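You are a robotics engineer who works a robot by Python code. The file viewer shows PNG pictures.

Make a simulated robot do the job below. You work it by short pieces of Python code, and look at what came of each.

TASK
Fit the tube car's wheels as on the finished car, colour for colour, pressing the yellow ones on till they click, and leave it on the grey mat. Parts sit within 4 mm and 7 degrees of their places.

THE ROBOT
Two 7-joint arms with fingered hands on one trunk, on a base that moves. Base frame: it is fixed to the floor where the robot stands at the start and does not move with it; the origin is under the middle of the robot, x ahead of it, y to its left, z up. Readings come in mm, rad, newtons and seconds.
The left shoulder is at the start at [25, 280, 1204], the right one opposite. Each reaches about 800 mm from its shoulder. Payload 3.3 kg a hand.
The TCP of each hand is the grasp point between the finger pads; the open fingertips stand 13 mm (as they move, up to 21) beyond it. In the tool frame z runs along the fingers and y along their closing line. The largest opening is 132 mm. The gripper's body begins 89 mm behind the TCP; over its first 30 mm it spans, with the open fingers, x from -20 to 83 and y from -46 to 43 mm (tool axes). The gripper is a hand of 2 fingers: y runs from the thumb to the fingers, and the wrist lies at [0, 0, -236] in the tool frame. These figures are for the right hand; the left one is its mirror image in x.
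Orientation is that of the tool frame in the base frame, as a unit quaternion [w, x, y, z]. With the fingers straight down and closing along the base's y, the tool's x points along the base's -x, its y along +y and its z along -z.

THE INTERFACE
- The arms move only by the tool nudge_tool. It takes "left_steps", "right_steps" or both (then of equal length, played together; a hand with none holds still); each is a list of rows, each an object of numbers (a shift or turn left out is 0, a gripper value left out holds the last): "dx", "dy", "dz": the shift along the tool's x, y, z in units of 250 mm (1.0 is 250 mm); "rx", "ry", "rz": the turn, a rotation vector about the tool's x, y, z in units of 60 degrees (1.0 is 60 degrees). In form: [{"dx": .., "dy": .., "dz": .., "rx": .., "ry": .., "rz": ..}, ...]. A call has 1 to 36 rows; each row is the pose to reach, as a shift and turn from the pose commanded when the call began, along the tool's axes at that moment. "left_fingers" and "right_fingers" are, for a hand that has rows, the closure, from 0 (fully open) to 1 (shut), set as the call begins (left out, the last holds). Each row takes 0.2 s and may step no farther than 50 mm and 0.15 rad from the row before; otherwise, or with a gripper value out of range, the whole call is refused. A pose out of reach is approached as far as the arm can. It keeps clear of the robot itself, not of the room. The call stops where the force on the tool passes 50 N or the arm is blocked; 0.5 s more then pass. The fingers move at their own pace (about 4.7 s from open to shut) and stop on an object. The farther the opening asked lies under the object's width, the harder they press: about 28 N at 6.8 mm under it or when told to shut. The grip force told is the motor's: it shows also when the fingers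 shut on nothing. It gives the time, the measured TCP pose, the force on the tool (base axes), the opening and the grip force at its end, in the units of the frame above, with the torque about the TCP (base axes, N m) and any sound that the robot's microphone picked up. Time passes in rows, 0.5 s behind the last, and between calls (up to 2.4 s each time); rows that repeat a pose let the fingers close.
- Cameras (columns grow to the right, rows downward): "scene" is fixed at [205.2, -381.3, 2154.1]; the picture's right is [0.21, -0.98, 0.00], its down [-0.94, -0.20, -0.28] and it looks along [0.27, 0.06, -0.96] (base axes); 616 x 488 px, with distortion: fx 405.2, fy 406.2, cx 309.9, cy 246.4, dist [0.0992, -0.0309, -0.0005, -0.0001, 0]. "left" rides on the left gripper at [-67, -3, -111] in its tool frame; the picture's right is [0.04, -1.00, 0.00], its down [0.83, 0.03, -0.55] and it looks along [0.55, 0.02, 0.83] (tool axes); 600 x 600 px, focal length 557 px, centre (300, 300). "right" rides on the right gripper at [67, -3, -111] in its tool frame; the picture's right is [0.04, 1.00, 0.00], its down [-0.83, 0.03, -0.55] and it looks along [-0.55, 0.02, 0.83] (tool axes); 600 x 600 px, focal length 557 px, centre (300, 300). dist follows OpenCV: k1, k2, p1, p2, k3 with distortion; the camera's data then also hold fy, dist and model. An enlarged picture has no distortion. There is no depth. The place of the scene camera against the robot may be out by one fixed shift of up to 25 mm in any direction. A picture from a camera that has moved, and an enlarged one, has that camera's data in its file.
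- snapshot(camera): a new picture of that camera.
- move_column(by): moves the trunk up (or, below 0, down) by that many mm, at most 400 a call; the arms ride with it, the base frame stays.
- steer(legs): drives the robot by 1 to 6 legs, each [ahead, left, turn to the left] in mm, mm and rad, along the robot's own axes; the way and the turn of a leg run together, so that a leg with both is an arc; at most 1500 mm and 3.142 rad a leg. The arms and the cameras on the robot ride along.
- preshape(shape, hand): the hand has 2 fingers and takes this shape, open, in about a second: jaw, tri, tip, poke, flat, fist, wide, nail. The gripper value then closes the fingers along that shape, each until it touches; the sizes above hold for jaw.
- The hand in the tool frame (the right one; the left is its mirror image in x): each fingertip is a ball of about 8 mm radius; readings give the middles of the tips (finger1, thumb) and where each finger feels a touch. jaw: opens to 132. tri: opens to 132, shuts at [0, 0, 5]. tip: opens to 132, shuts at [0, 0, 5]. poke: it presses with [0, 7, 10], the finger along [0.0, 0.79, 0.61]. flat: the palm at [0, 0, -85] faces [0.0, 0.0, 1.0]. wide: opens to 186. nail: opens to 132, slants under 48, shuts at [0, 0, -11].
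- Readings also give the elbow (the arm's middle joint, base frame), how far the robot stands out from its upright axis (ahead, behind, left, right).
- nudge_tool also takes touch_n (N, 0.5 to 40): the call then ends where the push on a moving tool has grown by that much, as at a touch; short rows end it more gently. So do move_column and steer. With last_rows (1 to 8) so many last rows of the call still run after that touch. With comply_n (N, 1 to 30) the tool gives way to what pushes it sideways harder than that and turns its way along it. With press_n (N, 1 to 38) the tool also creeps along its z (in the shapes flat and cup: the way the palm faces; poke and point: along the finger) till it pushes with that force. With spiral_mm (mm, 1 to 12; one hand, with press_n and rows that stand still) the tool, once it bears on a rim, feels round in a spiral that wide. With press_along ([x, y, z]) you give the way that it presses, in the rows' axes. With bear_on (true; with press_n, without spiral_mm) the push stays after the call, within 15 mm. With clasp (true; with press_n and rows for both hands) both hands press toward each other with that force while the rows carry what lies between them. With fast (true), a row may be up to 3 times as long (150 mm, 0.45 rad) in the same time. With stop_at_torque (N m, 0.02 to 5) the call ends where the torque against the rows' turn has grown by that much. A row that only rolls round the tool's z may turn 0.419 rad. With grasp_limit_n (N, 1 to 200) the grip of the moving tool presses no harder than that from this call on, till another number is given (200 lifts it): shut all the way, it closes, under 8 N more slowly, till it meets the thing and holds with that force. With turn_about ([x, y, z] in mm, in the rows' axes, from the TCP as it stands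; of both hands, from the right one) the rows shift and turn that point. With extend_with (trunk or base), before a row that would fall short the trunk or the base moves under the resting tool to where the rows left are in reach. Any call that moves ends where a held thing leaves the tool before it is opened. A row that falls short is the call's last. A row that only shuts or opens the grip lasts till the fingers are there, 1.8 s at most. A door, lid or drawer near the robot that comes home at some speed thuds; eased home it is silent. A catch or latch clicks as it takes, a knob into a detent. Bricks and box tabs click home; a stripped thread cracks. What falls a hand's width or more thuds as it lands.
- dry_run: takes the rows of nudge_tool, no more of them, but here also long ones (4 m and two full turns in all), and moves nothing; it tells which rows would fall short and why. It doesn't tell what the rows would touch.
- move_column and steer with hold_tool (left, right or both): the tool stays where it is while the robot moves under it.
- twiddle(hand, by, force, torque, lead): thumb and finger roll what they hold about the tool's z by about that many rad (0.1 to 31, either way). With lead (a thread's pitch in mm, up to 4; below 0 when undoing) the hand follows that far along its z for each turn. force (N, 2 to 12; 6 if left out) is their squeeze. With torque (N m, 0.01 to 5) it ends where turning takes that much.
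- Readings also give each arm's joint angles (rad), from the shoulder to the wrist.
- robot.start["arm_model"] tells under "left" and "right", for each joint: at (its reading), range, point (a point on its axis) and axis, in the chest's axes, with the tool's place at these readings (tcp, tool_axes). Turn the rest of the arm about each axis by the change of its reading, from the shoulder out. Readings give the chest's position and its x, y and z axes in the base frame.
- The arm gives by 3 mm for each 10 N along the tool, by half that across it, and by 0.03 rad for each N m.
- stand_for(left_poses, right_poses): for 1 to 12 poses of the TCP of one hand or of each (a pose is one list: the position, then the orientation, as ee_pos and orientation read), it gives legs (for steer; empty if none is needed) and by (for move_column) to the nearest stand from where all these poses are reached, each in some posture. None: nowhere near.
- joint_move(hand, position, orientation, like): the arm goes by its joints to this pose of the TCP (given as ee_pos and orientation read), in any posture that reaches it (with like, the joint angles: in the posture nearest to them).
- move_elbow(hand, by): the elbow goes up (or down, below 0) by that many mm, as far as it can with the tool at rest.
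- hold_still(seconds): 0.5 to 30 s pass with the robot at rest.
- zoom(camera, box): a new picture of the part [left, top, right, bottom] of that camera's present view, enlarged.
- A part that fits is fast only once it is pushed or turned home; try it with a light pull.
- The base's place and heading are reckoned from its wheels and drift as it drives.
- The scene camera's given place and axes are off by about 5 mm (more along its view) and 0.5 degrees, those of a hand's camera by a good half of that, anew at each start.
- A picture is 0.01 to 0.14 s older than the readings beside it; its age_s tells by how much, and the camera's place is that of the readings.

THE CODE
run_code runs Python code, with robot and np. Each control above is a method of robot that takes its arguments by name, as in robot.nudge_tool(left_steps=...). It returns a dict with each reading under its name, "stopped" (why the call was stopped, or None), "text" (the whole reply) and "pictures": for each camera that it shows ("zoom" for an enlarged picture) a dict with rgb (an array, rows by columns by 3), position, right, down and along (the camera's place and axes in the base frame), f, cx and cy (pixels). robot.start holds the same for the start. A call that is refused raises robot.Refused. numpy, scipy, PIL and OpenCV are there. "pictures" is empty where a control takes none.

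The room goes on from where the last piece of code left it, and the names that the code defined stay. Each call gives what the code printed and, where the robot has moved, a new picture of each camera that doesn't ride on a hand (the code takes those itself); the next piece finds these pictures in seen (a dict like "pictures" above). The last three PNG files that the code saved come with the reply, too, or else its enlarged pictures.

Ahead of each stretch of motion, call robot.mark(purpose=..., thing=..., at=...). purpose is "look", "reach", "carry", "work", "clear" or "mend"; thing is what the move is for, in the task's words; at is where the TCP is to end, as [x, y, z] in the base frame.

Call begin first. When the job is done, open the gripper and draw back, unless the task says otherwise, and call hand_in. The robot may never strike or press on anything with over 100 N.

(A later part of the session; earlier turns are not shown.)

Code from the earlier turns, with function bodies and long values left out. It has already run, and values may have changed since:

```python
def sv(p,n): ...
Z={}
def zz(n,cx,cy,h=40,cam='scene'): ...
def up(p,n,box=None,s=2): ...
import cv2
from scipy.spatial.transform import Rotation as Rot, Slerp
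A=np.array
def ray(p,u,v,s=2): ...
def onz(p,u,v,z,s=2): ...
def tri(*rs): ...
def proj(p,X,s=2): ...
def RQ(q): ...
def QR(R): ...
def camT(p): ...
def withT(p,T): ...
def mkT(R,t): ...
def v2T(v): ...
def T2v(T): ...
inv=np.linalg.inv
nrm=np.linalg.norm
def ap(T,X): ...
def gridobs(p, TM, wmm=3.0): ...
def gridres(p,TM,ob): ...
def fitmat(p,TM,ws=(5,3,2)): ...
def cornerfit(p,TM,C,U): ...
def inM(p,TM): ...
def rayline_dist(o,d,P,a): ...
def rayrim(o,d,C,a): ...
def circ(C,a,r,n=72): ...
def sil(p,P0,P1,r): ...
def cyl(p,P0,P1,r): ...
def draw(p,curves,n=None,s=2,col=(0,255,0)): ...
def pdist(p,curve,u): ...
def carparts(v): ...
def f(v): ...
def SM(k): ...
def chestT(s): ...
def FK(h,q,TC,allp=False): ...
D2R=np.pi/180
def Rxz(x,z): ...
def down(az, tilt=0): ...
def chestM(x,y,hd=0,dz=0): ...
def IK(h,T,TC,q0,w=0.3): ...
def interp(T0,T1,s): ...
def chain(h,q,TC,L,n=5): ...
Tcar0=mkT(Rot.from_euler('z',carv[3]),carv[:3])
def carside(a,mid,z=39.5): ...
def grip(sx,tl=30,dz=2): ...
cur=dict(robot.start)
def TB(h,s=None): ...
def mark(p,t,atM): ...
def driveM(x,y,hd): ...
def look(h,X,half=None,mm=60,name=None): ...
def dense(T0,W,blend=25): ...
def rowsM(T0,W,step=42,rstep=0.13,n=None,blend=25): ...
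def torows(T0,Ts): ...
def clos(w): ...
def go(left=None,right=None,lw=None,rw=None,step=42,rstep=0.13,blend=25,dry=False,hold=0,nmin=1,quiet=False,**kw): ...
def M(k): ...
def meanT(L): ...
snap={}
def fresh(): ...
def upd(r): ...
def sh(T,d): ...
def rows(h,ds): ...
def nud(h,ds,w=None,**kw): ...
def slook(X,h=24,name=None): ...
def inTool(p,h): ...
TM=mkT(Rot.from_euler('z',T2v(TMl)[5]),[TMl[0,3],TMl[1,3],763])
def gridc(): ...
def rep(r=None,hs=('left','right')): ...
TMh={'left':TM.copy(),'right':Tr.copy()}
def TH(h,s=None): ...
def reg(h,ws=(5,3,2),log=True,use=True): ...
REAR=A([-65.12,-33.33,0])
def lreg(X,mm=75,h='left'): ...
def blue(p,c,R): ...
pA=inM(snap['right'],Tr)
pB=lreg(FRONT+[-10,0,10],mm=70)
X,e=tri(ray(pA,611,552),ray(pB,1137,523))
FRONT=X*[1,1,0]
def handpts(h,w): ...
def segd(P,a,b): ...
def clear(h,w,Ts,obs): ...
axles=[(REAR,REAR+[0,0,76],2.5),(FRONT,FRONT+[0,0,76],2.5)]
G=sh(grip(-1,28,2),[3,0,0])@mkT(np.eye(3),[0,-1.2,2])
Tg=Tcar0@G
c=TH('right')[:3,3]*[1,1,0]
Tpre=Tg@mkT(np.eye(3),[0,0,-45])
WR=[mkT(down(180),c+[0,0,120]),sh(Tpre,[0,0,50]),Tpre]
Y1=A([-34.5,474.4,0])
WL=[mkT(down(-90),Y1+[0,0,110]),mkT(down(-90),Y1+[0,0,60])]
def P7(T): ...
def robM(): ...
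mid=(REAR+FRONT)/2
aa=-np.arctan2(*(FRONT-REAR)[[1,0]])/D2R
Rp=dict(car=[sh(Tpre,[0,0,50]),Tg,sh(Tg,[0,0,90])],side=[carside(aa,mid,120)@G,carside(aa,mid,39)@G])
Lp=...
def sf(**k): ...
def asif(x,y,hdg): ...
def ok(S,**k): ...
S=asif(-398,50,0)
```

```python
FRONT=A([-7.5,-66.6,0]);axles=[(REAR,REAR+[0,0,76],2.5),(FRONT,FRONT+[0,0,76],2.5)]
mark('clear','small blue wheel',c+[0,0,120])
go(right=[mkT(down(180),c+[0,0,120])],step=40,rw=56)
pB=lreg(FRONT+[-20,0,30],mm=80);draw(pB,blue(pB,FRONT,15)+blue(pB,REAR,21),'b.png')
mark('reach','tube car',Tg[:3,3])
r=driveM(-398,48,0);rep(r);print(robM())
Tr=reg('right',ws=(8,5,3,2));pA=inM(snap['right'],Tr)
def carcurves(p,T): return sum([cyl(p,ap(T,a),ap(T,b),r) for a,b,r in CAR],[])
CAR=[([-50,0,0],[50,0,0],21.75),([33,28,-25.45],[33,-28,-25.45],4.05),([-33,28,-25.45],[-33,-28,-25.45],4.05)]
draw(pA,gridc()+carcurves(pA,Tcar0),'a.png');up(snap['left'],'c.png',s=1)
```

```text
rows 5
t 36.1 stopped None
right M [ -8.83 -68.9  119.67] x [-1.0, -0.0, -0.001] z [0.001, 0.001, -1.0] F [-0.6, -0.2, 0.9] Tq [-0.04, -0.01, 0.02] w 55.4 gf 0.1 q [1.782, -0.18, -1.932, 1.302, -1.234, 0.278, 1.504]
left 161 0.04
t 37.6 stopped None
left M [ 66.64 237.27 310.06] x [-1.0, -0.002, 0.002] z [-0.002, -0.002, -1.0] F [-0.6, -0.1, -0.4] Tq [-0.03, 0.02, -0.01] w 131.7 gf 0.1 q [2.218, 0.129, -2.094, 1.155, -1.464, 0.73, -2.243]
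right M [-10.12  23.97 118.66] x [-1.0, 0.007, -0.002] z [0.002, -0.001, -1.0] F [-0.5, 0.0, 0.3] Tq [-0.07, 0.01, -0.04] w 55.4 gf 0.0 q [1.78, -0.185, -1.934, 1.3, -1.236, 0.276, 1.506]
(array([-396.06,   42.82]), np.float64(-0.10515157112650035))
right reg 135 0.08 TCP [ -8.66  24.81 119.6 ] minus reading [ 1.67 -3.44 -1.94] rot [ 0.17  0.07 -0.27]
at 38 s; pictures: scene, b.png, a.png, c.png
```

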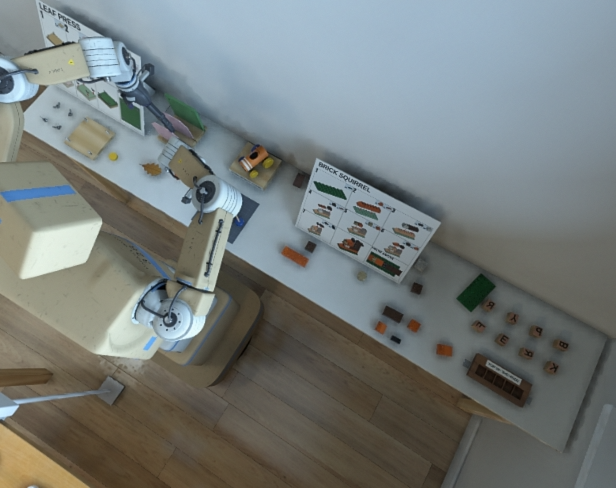

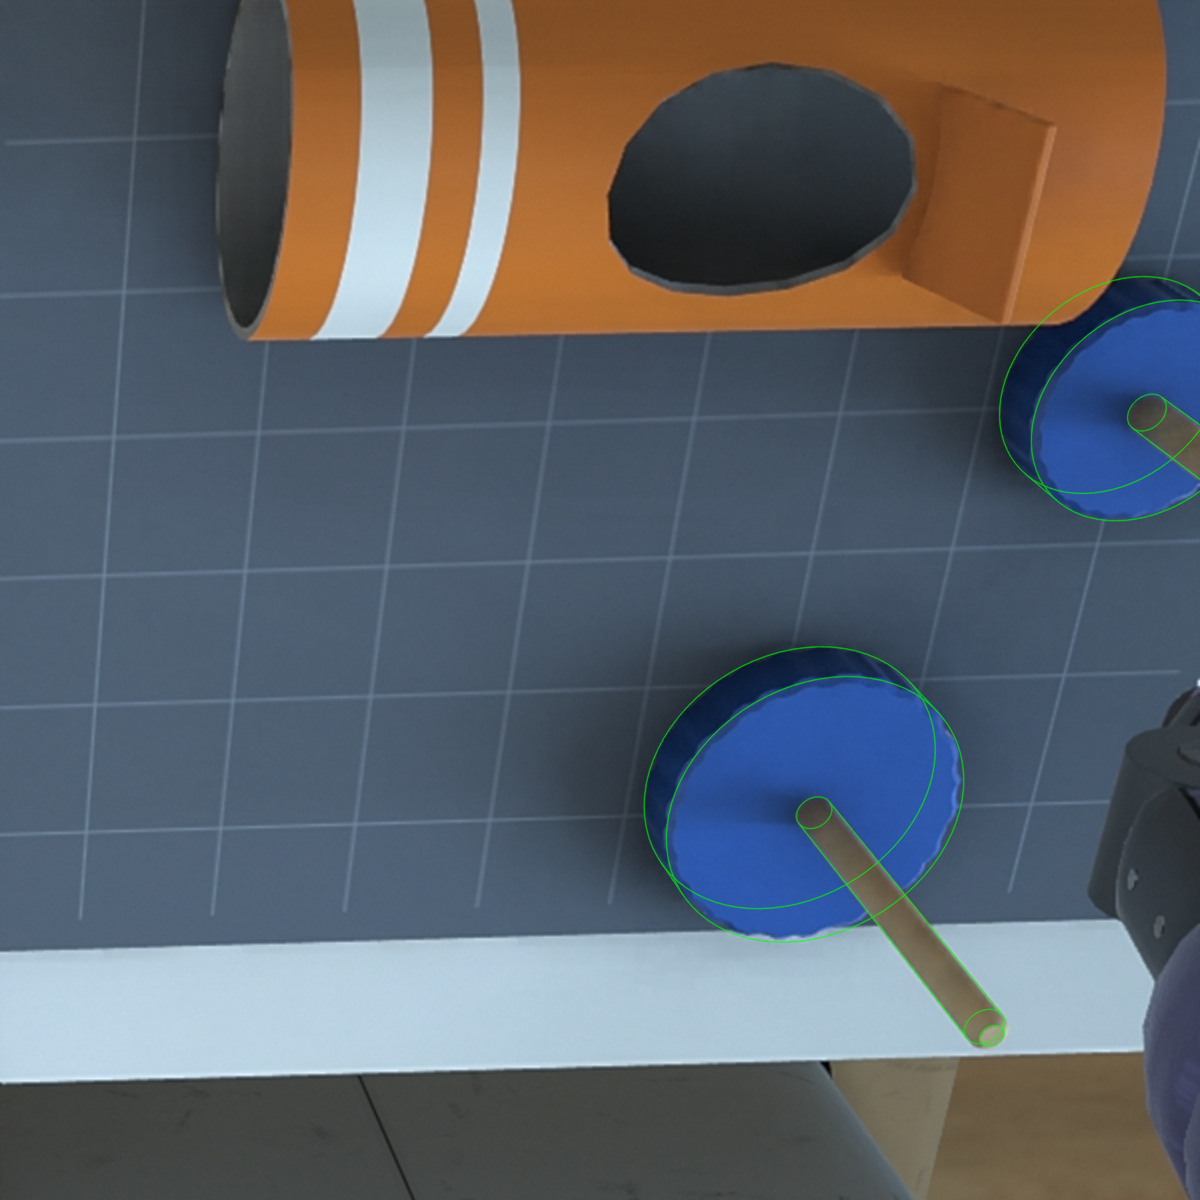

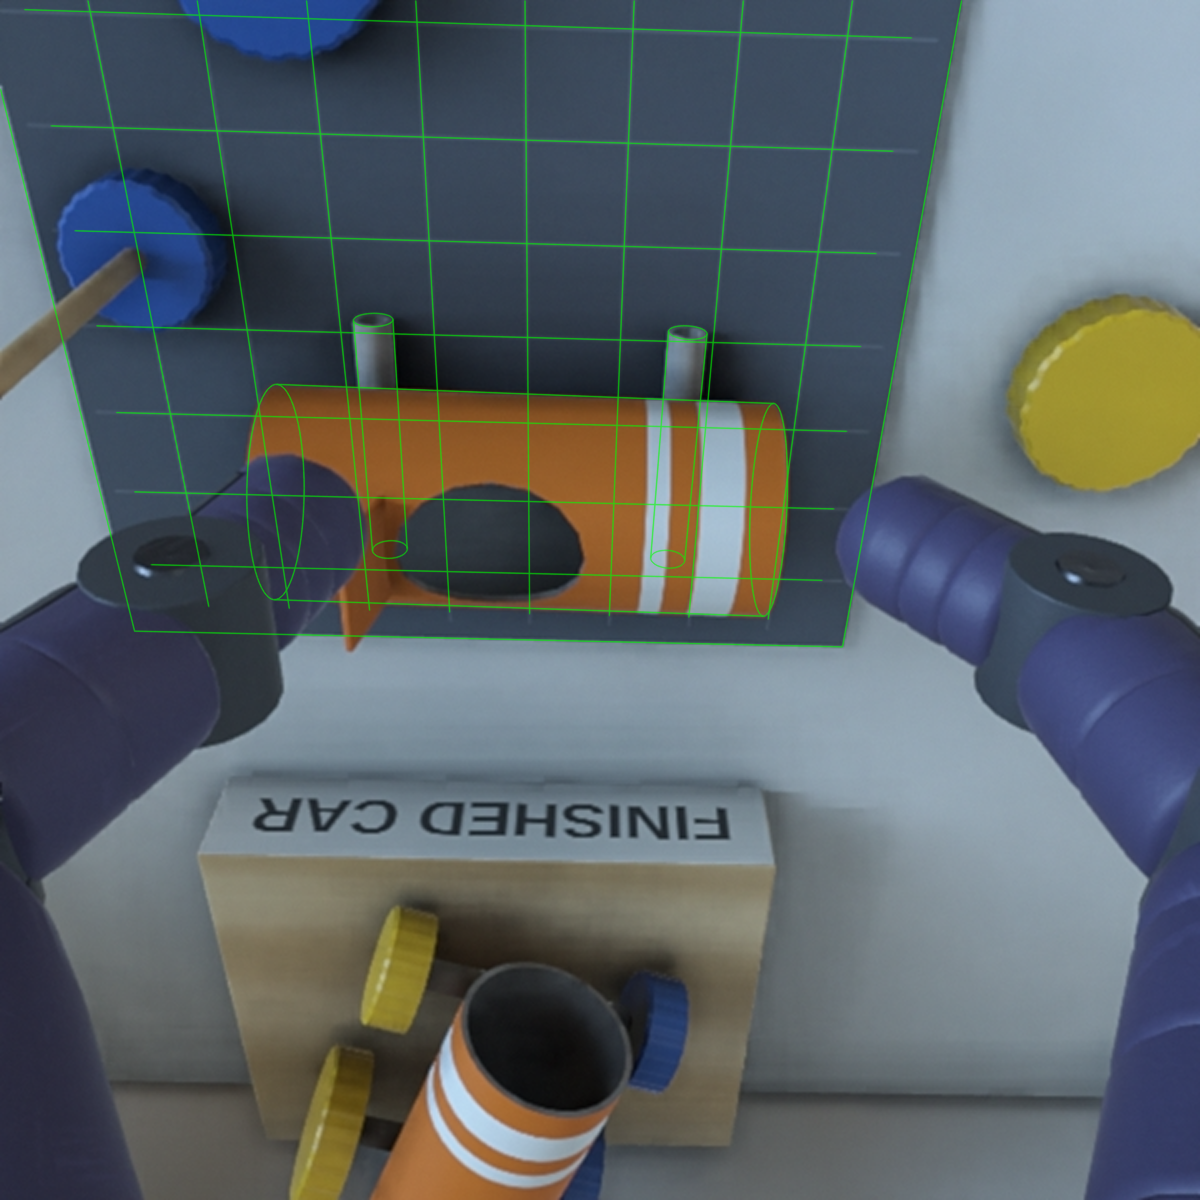

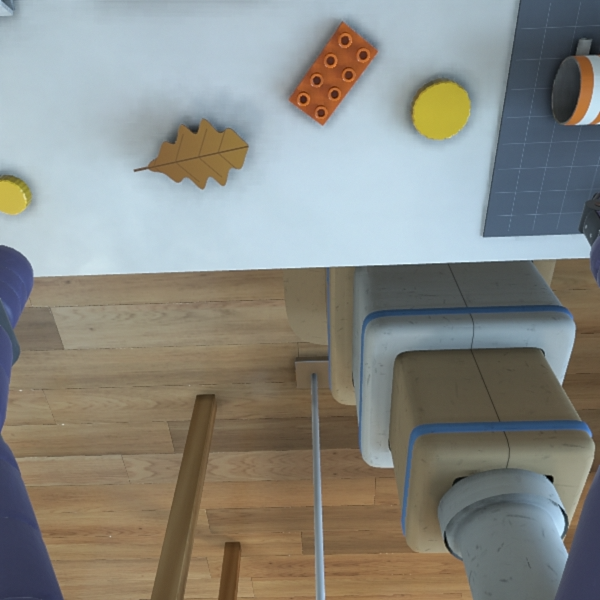

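```python
pF=inM(look('right',[195,0,50],mm=65),Tr);up(pF,'c.png')
Tl=reg('left');print(onz(inM(snap['left'],Tl),10,195,9,1),onz(inM(snap['left'],Tl),442,110,9,1))
WR=[sh(Tpre,[0,0,25]),Tpre]
print(clear('right',56,rowsM(TH('right'),WR),axles))
WL=[mkT(down(-90),Y1+[0,0,90]),mkT(down(-90),Y1+[0,0,40])]
go(left=WL,right=WR,dry=True)
```

```text
left reg 74 0.05 TCP [ 67.36 236.63 309.73] minus reading [ 0.72 -0.64 -0.33] rot [ 0.48  0.3  -0.11]
[-32.11 472.68   9.  ] [ 20.14 137.55   9.  ]
[56. 56. 56. 57. 59. 62. 66. 69. 73. 68. 61. 54. 46. 38. 33.]
15 every row is in reach
left fingertips at the last pose, as now bent (base frame): [[722.0, 513.0, 801.0], [861.0, 461.0, 801.0]]
right fingertips at the last pose, as now bent (base frame): [[652.0, 50.0, 813.0], [711.0, 27.0, 847.0]]
at 38 s; pictures: scene, c.png
```

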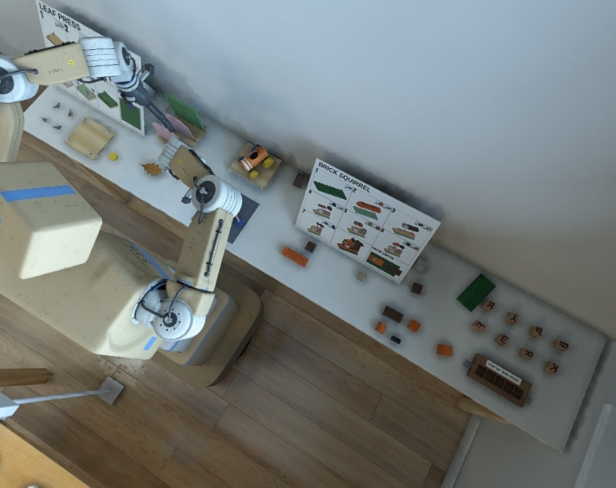

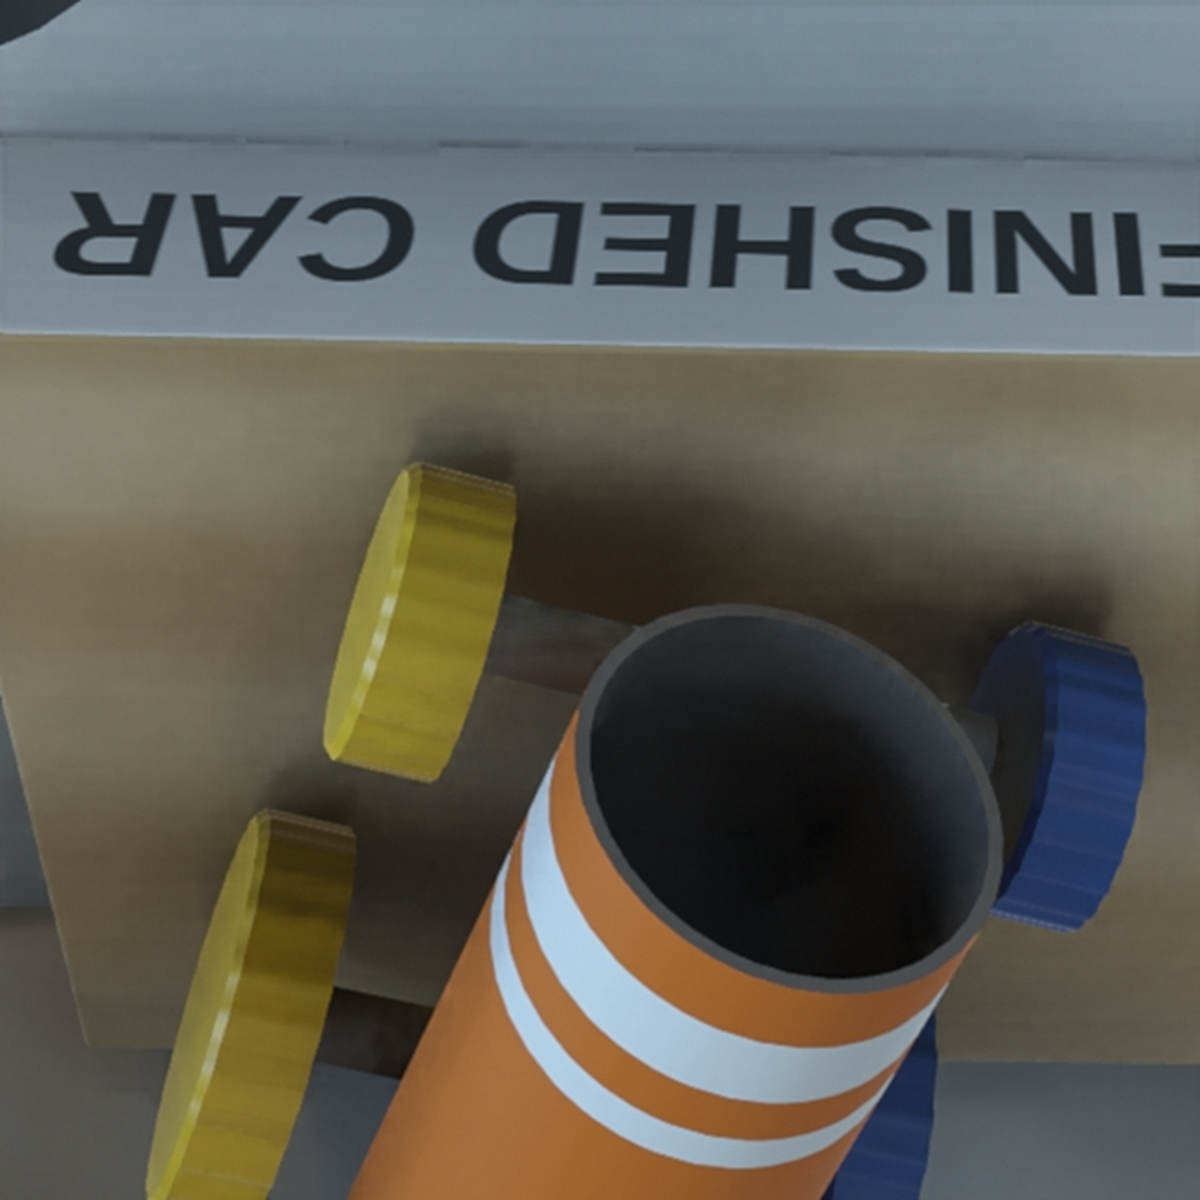

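```python
# track of the finished car, from the front wheels' upper silhouette
o=pF['position'];v=o-A([155,0,43.2]);v[1]=0;v/=nrm(v);zt=43.2+15*(-v[0])+15*15/290*v[2]
P=[onz(pF,u,w,zt) for u,w in((328,758),(436,783),(1076,933))];print(nrm(P[1]-P[0]),nrm(P[2]-P[0]))
Y1=A([-33.3,473.5,0])
WL=[mkT(down(-90),Y1+[0,0,90]),mkT(down(-90),Y1+[0,0,32])]
mark('reach','tube car and small yellow wheel',Tg[:3,3])
go(left=WL,right=WR,lw=44)
Tr=reg('right');pA=inM(snap['right'],Tr);draw(pA,gridc()+carcurves(pA,Tcar0)+blue(pA,FRONT,15)+blue(pA,REAR,21),'a.png')
b=inM(snap['left'],TMh['left']);draw(b,cyl(b,Y1+[0,0,-2],Y1+[0,0,9],15),'b.png');
```

```text
11.262643283084747 82.08325650036086
rows 15
t 41.8 stopped None
left M [-33.69 471.16  33.94] x [0.001, -1.0, 0.001] z [-0.002, -0.001, -1.0] F [0.3, -0.4, -0.6] Tq [0.0, 0.0, -0.01] w 43.4 gf 0.1 q [1.705, 0.988, -2.183, 1.681, -1.047, 0.002, -0.895]
right M [14.02 10.81 70.16] x [-0.014, -1.0, 0.001] z [0.468, -0.008, -0.884] F [0.6, 0.2, 0.1] Tq [0.02, -0.01, 0.03] w 55.4 gf 0.1 q [1.684, -0.215, -2.08, 1.649, -1.19, -0.422, 0.326]
right reg 65 0.02 TCP [15.44 13.91 70.92] minus reading [ 3.09 -0.35 -1.18] rot [-0.04  0.1  -0.22]
at 42 s; pictures: scene, a.png, b.png
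```

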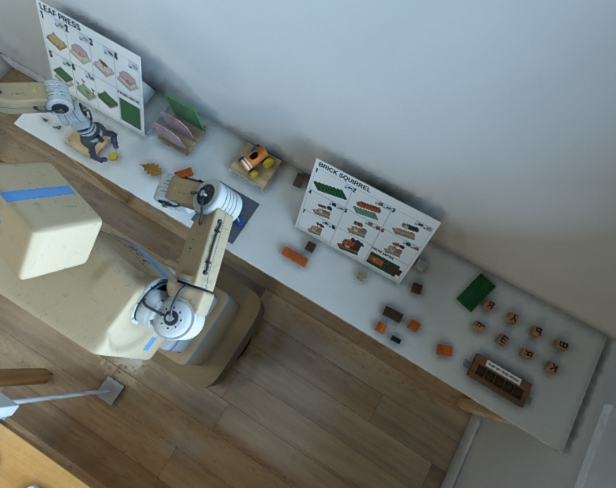

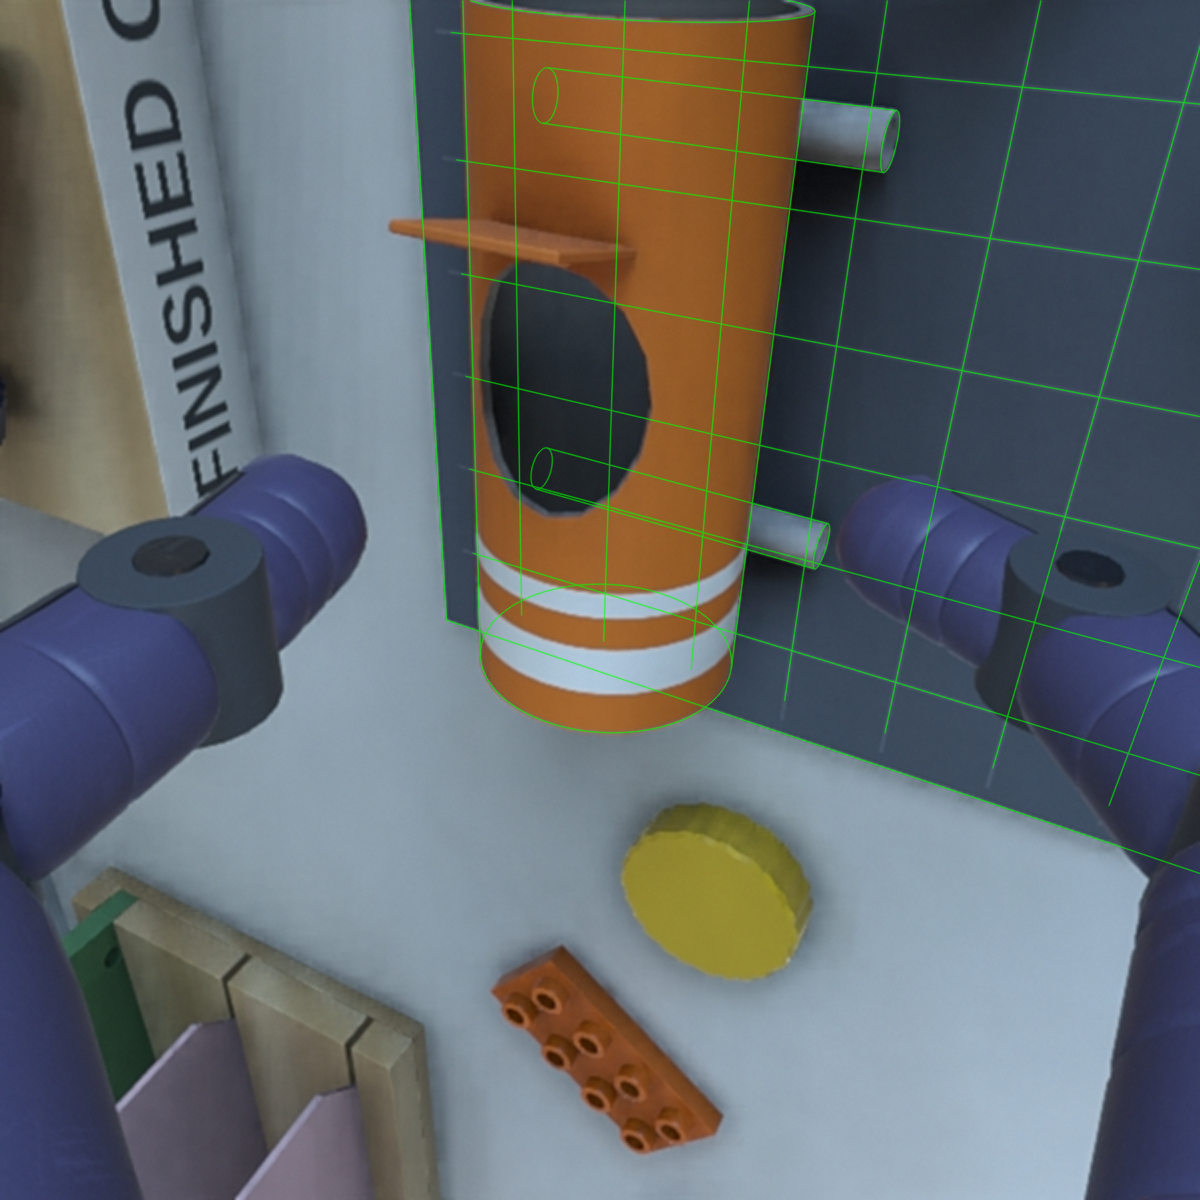

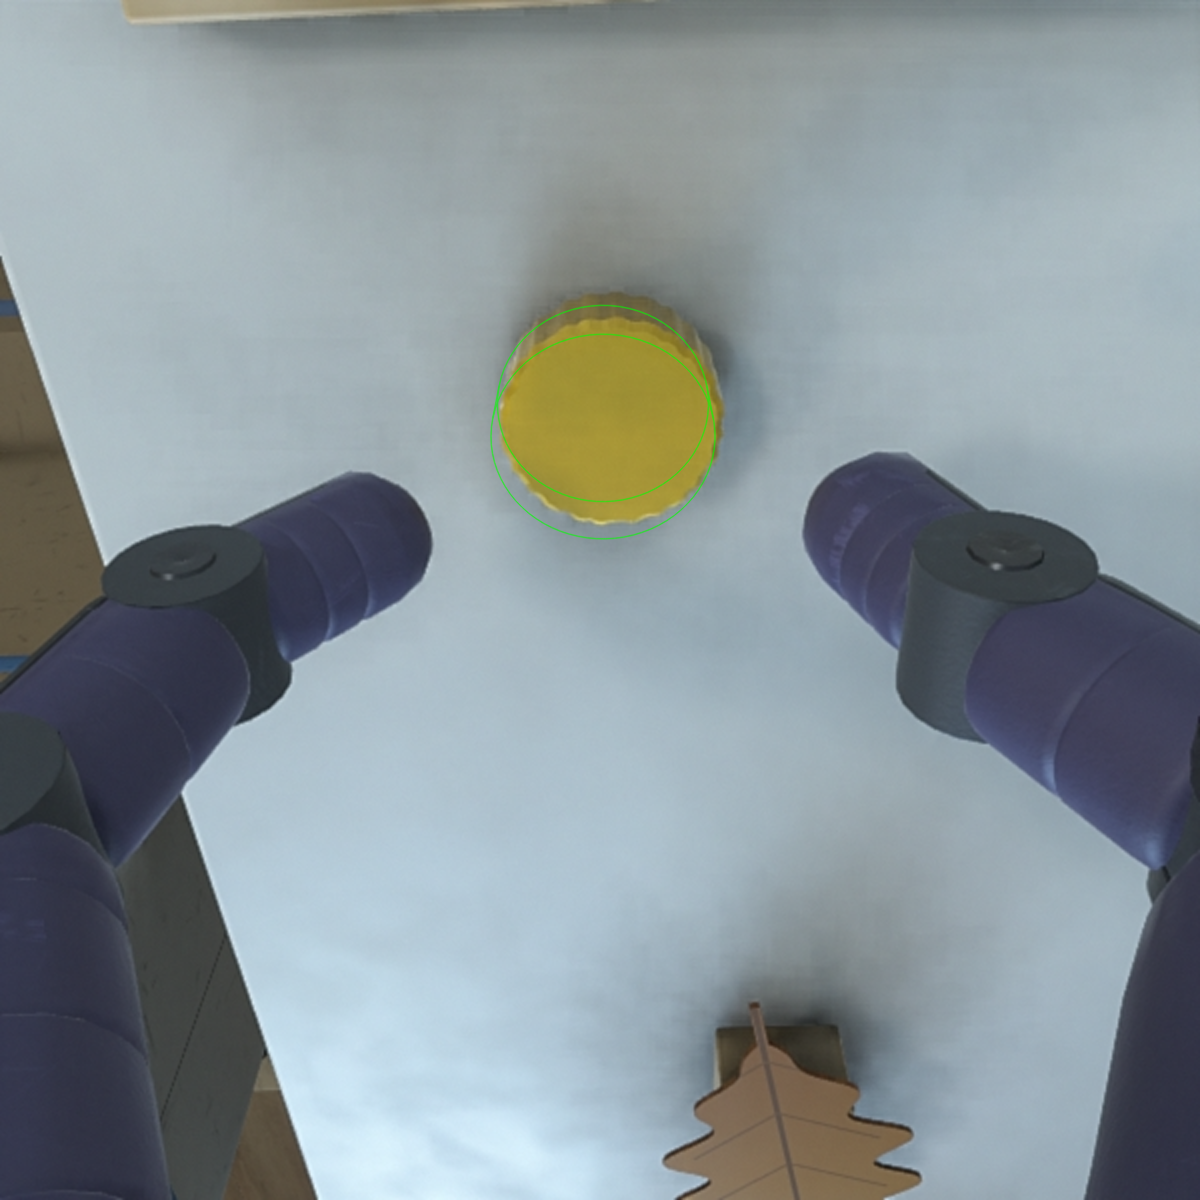

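```python
for z in(5,7,9,11):print(z,onz(b,611,415,z),nrm(onz(b,500,413,z)-onz(b,722,413,z)))
pt=inTool(snap['left'],'left');tp=[onz(pt,368,541,4.6),onz(pt,868,524,4.6)];print(tp,cur['left_fingertips'])
mt=np.mean(tp,0)*[1,1,0]
Y1=onz(b,611,415,8)*[1,1,0];gl=Y1-down(-90)@mt;print(Y1,gl)
go(left=[mkT(down(-90),gl+[0,0,17])],right=[Tg],step=16)
Tr=reg('right');pA=inM(snap['right'],Tr);draw(pA,gridc()+carcurves(pA,Tcar0),'a.png')
b=inM(snap['left'],TMh['left']);draw(b,cyl(b,Y1+[0,0,-3],Y1+[0,0,8],15),'b.png');
```

```text
5 [-32.13 475.61   5.  ] 30.158430027659314
7 [-32.11 476.51   7.  ] 29.728115842816024
9 [-32.09 477.4    9.  ] 29.297801657972744
11 [-32.07 478.3   11.  ] 28.867487473129454
[array([-0.21, 28.05,  4.6 ]), array([  0.03, -31.95,   4.6 ])] [[-0.4, 29.9, 4.4], [-0.2, -30.6, 5.3]]
[-32.1  476.95   0.  ] [-34.05 476.87   0.  ]
rows 5
t 43.4 stopped None
left M [-33.48 476.83  17.1 ] x [-0.002, -1.0, -0.002] z [0.002, 0.002, -1.0] F [-0.9, 0.2, -0.4] Tq [0.02, -0.03, -0.01] w 43.4 gf 0.1 q [1.62, 0.993, -2.133, 1.634, -1.028, -0.028, -0.941]
right M [35.15 14.93 28.86] x [-0.013, -1.0, 0.002] z [0.469, -0.008, -0.883] F [0.3, 0.5, 0.4] Tq [0.02, -0.03, 0.0] w 55.4 gf 0.0 q [1.525, -0.192, -2.087, 1.463, -1.122, -0.504, 0.126]
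right reg 48 0.03 TCP [34.93 13.8  29.22] minus reading [ 2.87 -1.48 -0.81] rot [ 0.01  0.22 -0.32]
at 43 s; pictures: scene, a.png, b.png
```

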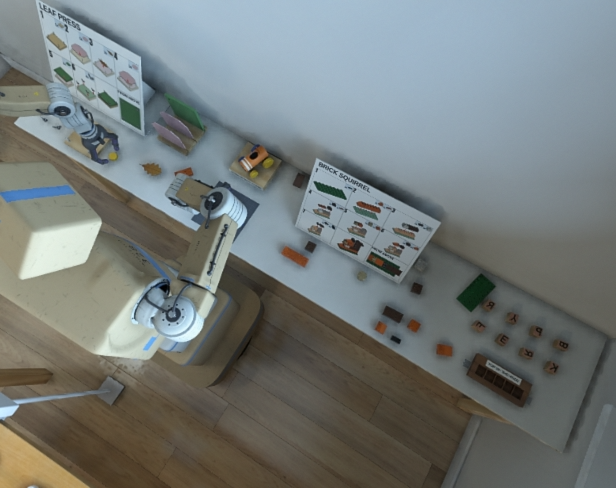

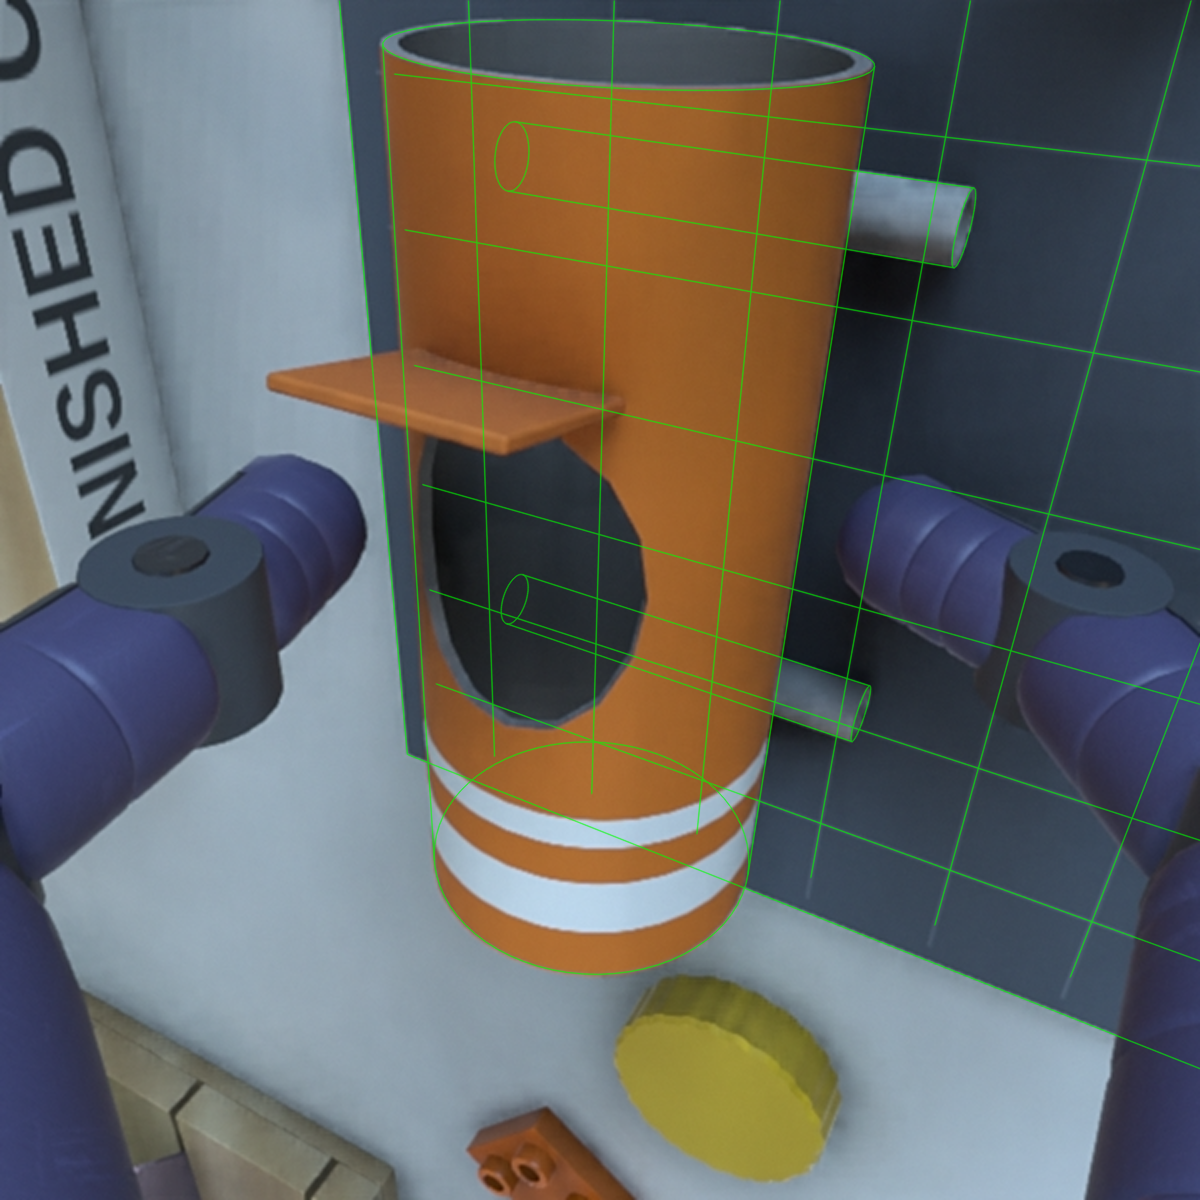

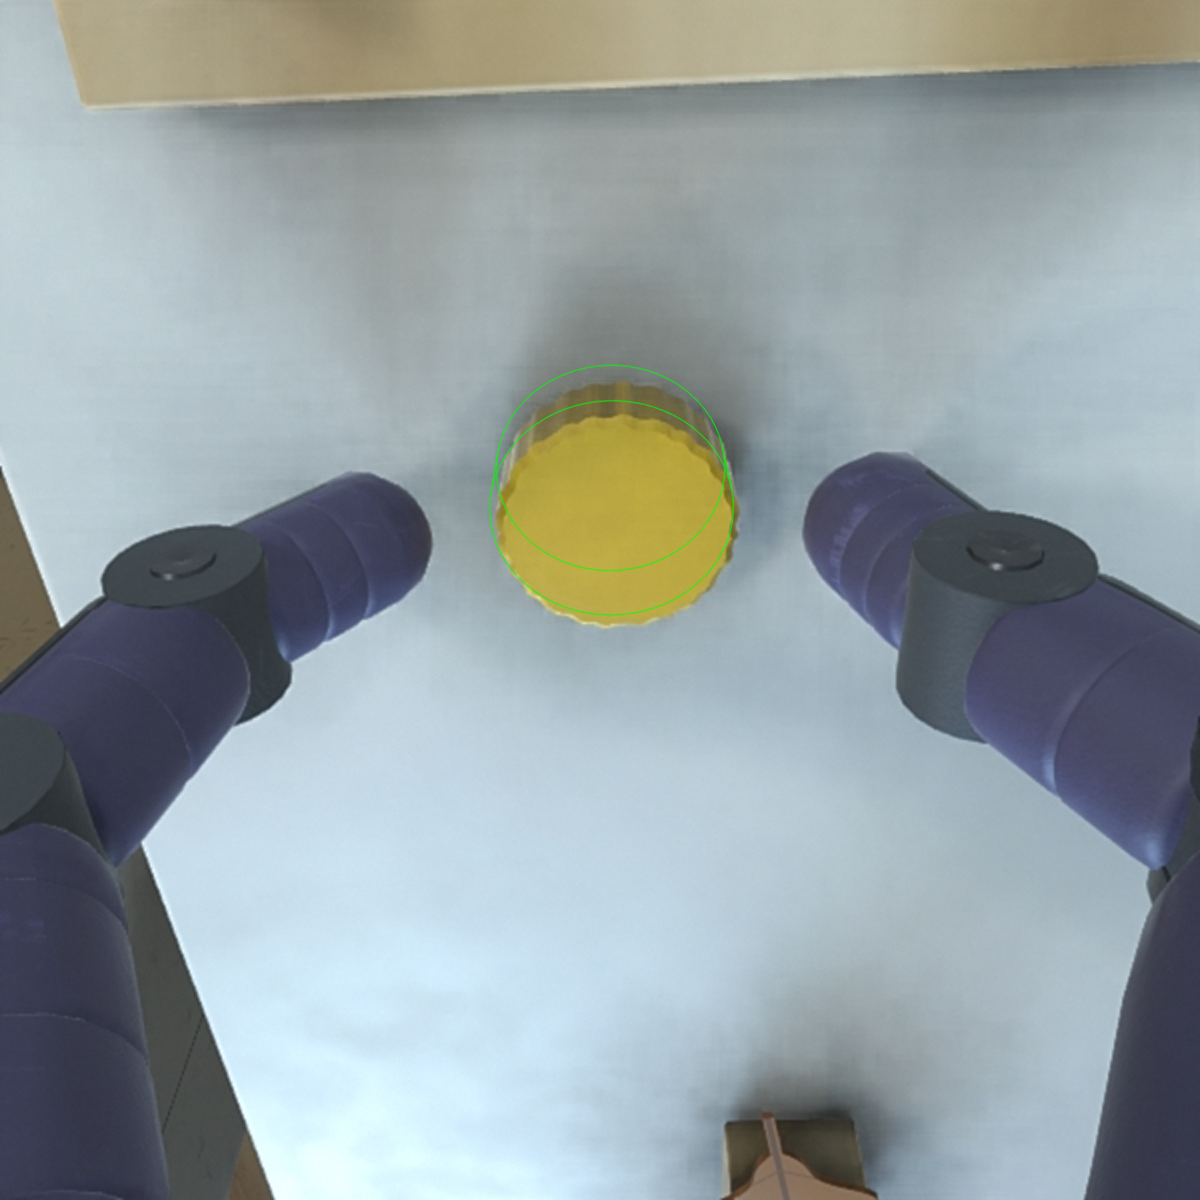

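```python
r=nud('left',[[0,-0.8,-z] for z in (2.5,4.5,5.5,6.3,7.1,7.9,8.7,9.5,10.3,11)],touch_n=1.5)
def ymask(p):
    a=np.asarray(p['rgb']).astype(float);hsv=cv2.cvtColor(a.astype('uint8'),cv2.COLOR_RGB2HSV)
    return (hsv[...,0]>20)&(hsv[...,0]<38)&(hsv[...,1]>100)
m=ymask(snap['left']);m[:150]=0;ys,xs=np.nonzero(m);print(xs.min()*2,xs.max()*2+2,ys.min()*2,ys.max()*2+2)
up(snap['left'],'b.png')
```

```text
t 45.4 stopped stopped in row 8 (left hand): the force on the tool changed by as much as was asked; the commanded pose now lies on the row's line, as far along as the tool got
left M [-34.18 476.91   9.9 ] x [-0.001, -1.0, -0.003] z [0.001, 0.003, -1.0] F [-0.7, -0.6, 0.9] Tq [0.01, 0.01, -0.02] w 43.8 gf 0.1 q [1.599, 0.984, -2.133, 1.62, -1.011, -0.031, -0.944]
    left_touch: [[0.6, 30.1, 14.0], -]
492 744 398 650
at 45 s; pictures: scene, b.png
```

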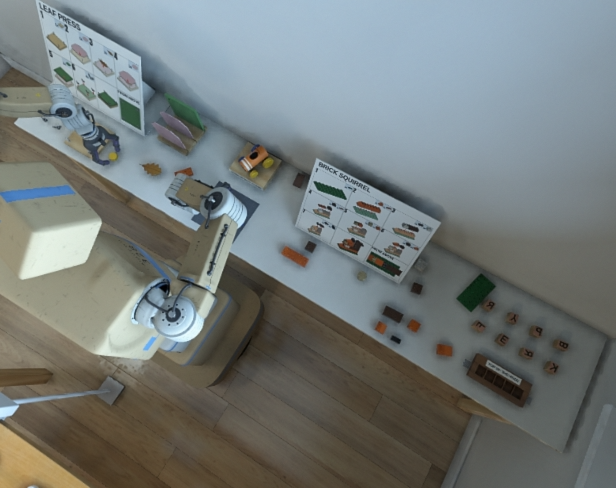

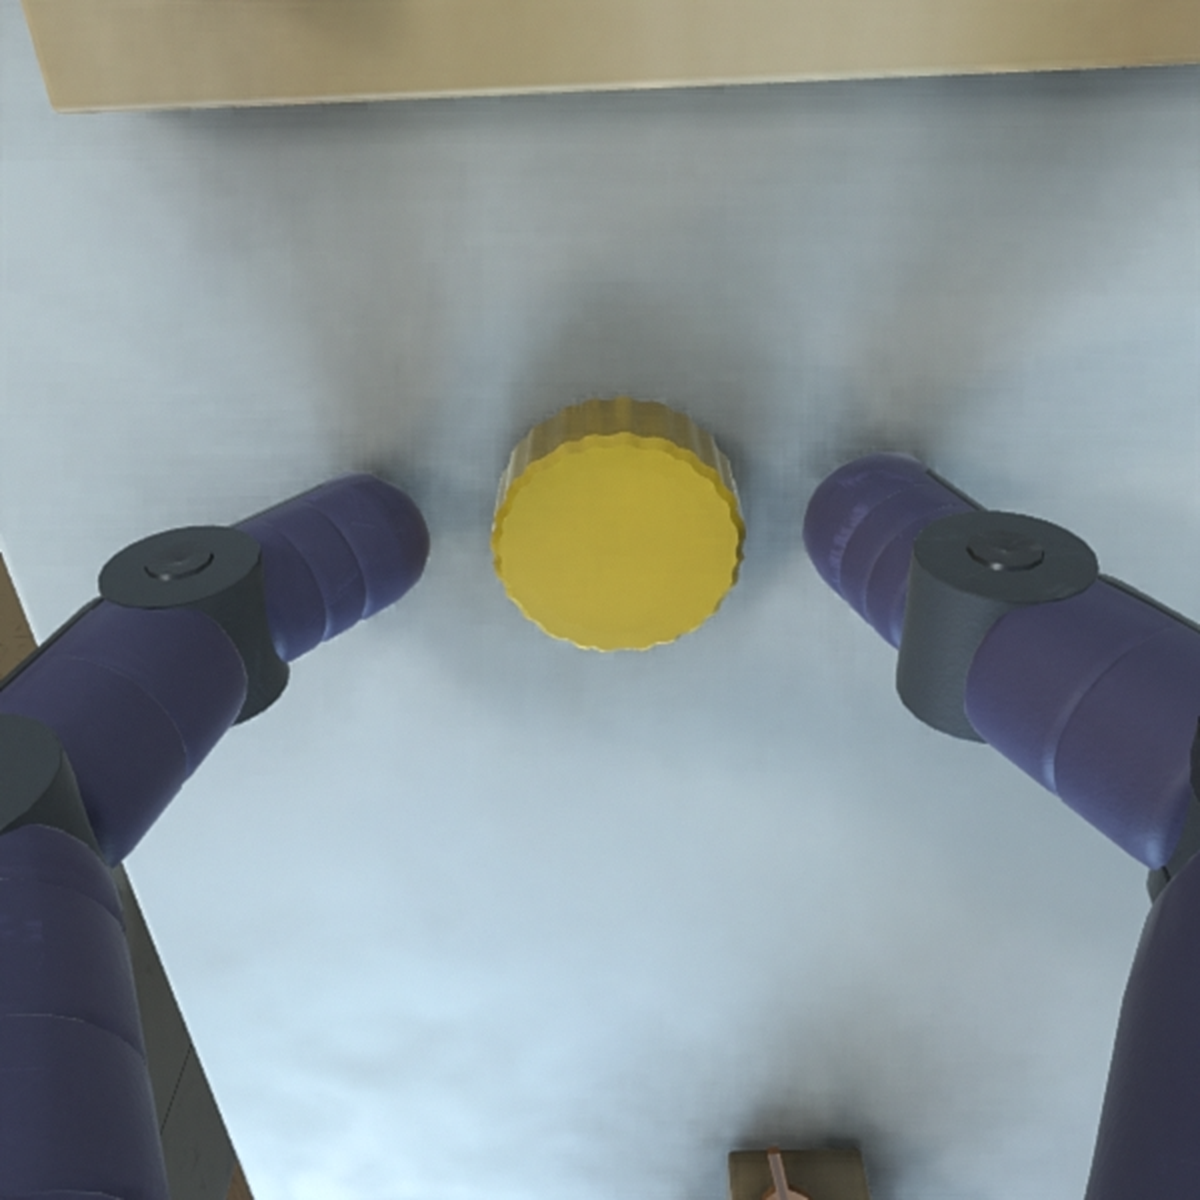

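```python
Z['y1pre']=dict(snap['left']);TLpre=TH('left')
r=nud('left',[[0,0,0]],w=0,grasp_limit_n=26)
r=nud('right',[[0,0,0]],w=0,grasp_limit_n=12)
Tr=reg('right');pA=inM(snap['right'],Tr);draw(pA,gridc()+carcurves(pA,Tcar0),'a.png')
up(snap['left'],'b.png');Z['y1g']=dict(snap['left'])
```

```text
t 46.9 stopped None
left M [-33.94 476.21  10.53] x [-0.001, -1.0, -0.002] z [0.003, 0.002, -1.0] F [-0.3, 0.3, 0.1] Tq [-0.03, -0.04, -0.03] w 26.0 gf 12.0 q [1.599, 0.988, -2.133, 1.625, -1.011, -0.035, -0.942]
    left_mean force: [-0.1, -0.02, 0.47]
    left_touch: [[0.7, 15.6, 5.4], [0.3, -13.9, 4.3]]
    right_mean force: [0.06, -0.02, -0.2]
t 48.3 stopped None
right M [34.88 13.95 29.25] x [-0.013, -1.0, 0.001] z [0.469, -0.007, -0.883] F [0.4, 0.3, 0.5] Tq [-0.01, -0.01, 0.02] w 38.1 gf 12.6 q [1.527, -0.192, -2.087, 1.463, -1.122, -0.504, 0.126]
    left_mean force: [0.05, -0.05, -0.17]
    left_touch: [[0.6, 16.1, 5.1], [0.9, -13.9, 3.9]]
    right_mean force: [0.02, -0.24, 0.04]
    right_touch: [[-0.2, 21.3, 3.0], [0.1, -20.4, 1.5]]
right reg 41 0.03 TCP [34.86 14.   29.21] minus reading [ 2.84 -1.43 -0.85] rot [ 0.01  0.24 -0.32]
at 48 s; pictures: scene, a.png, b.png
```

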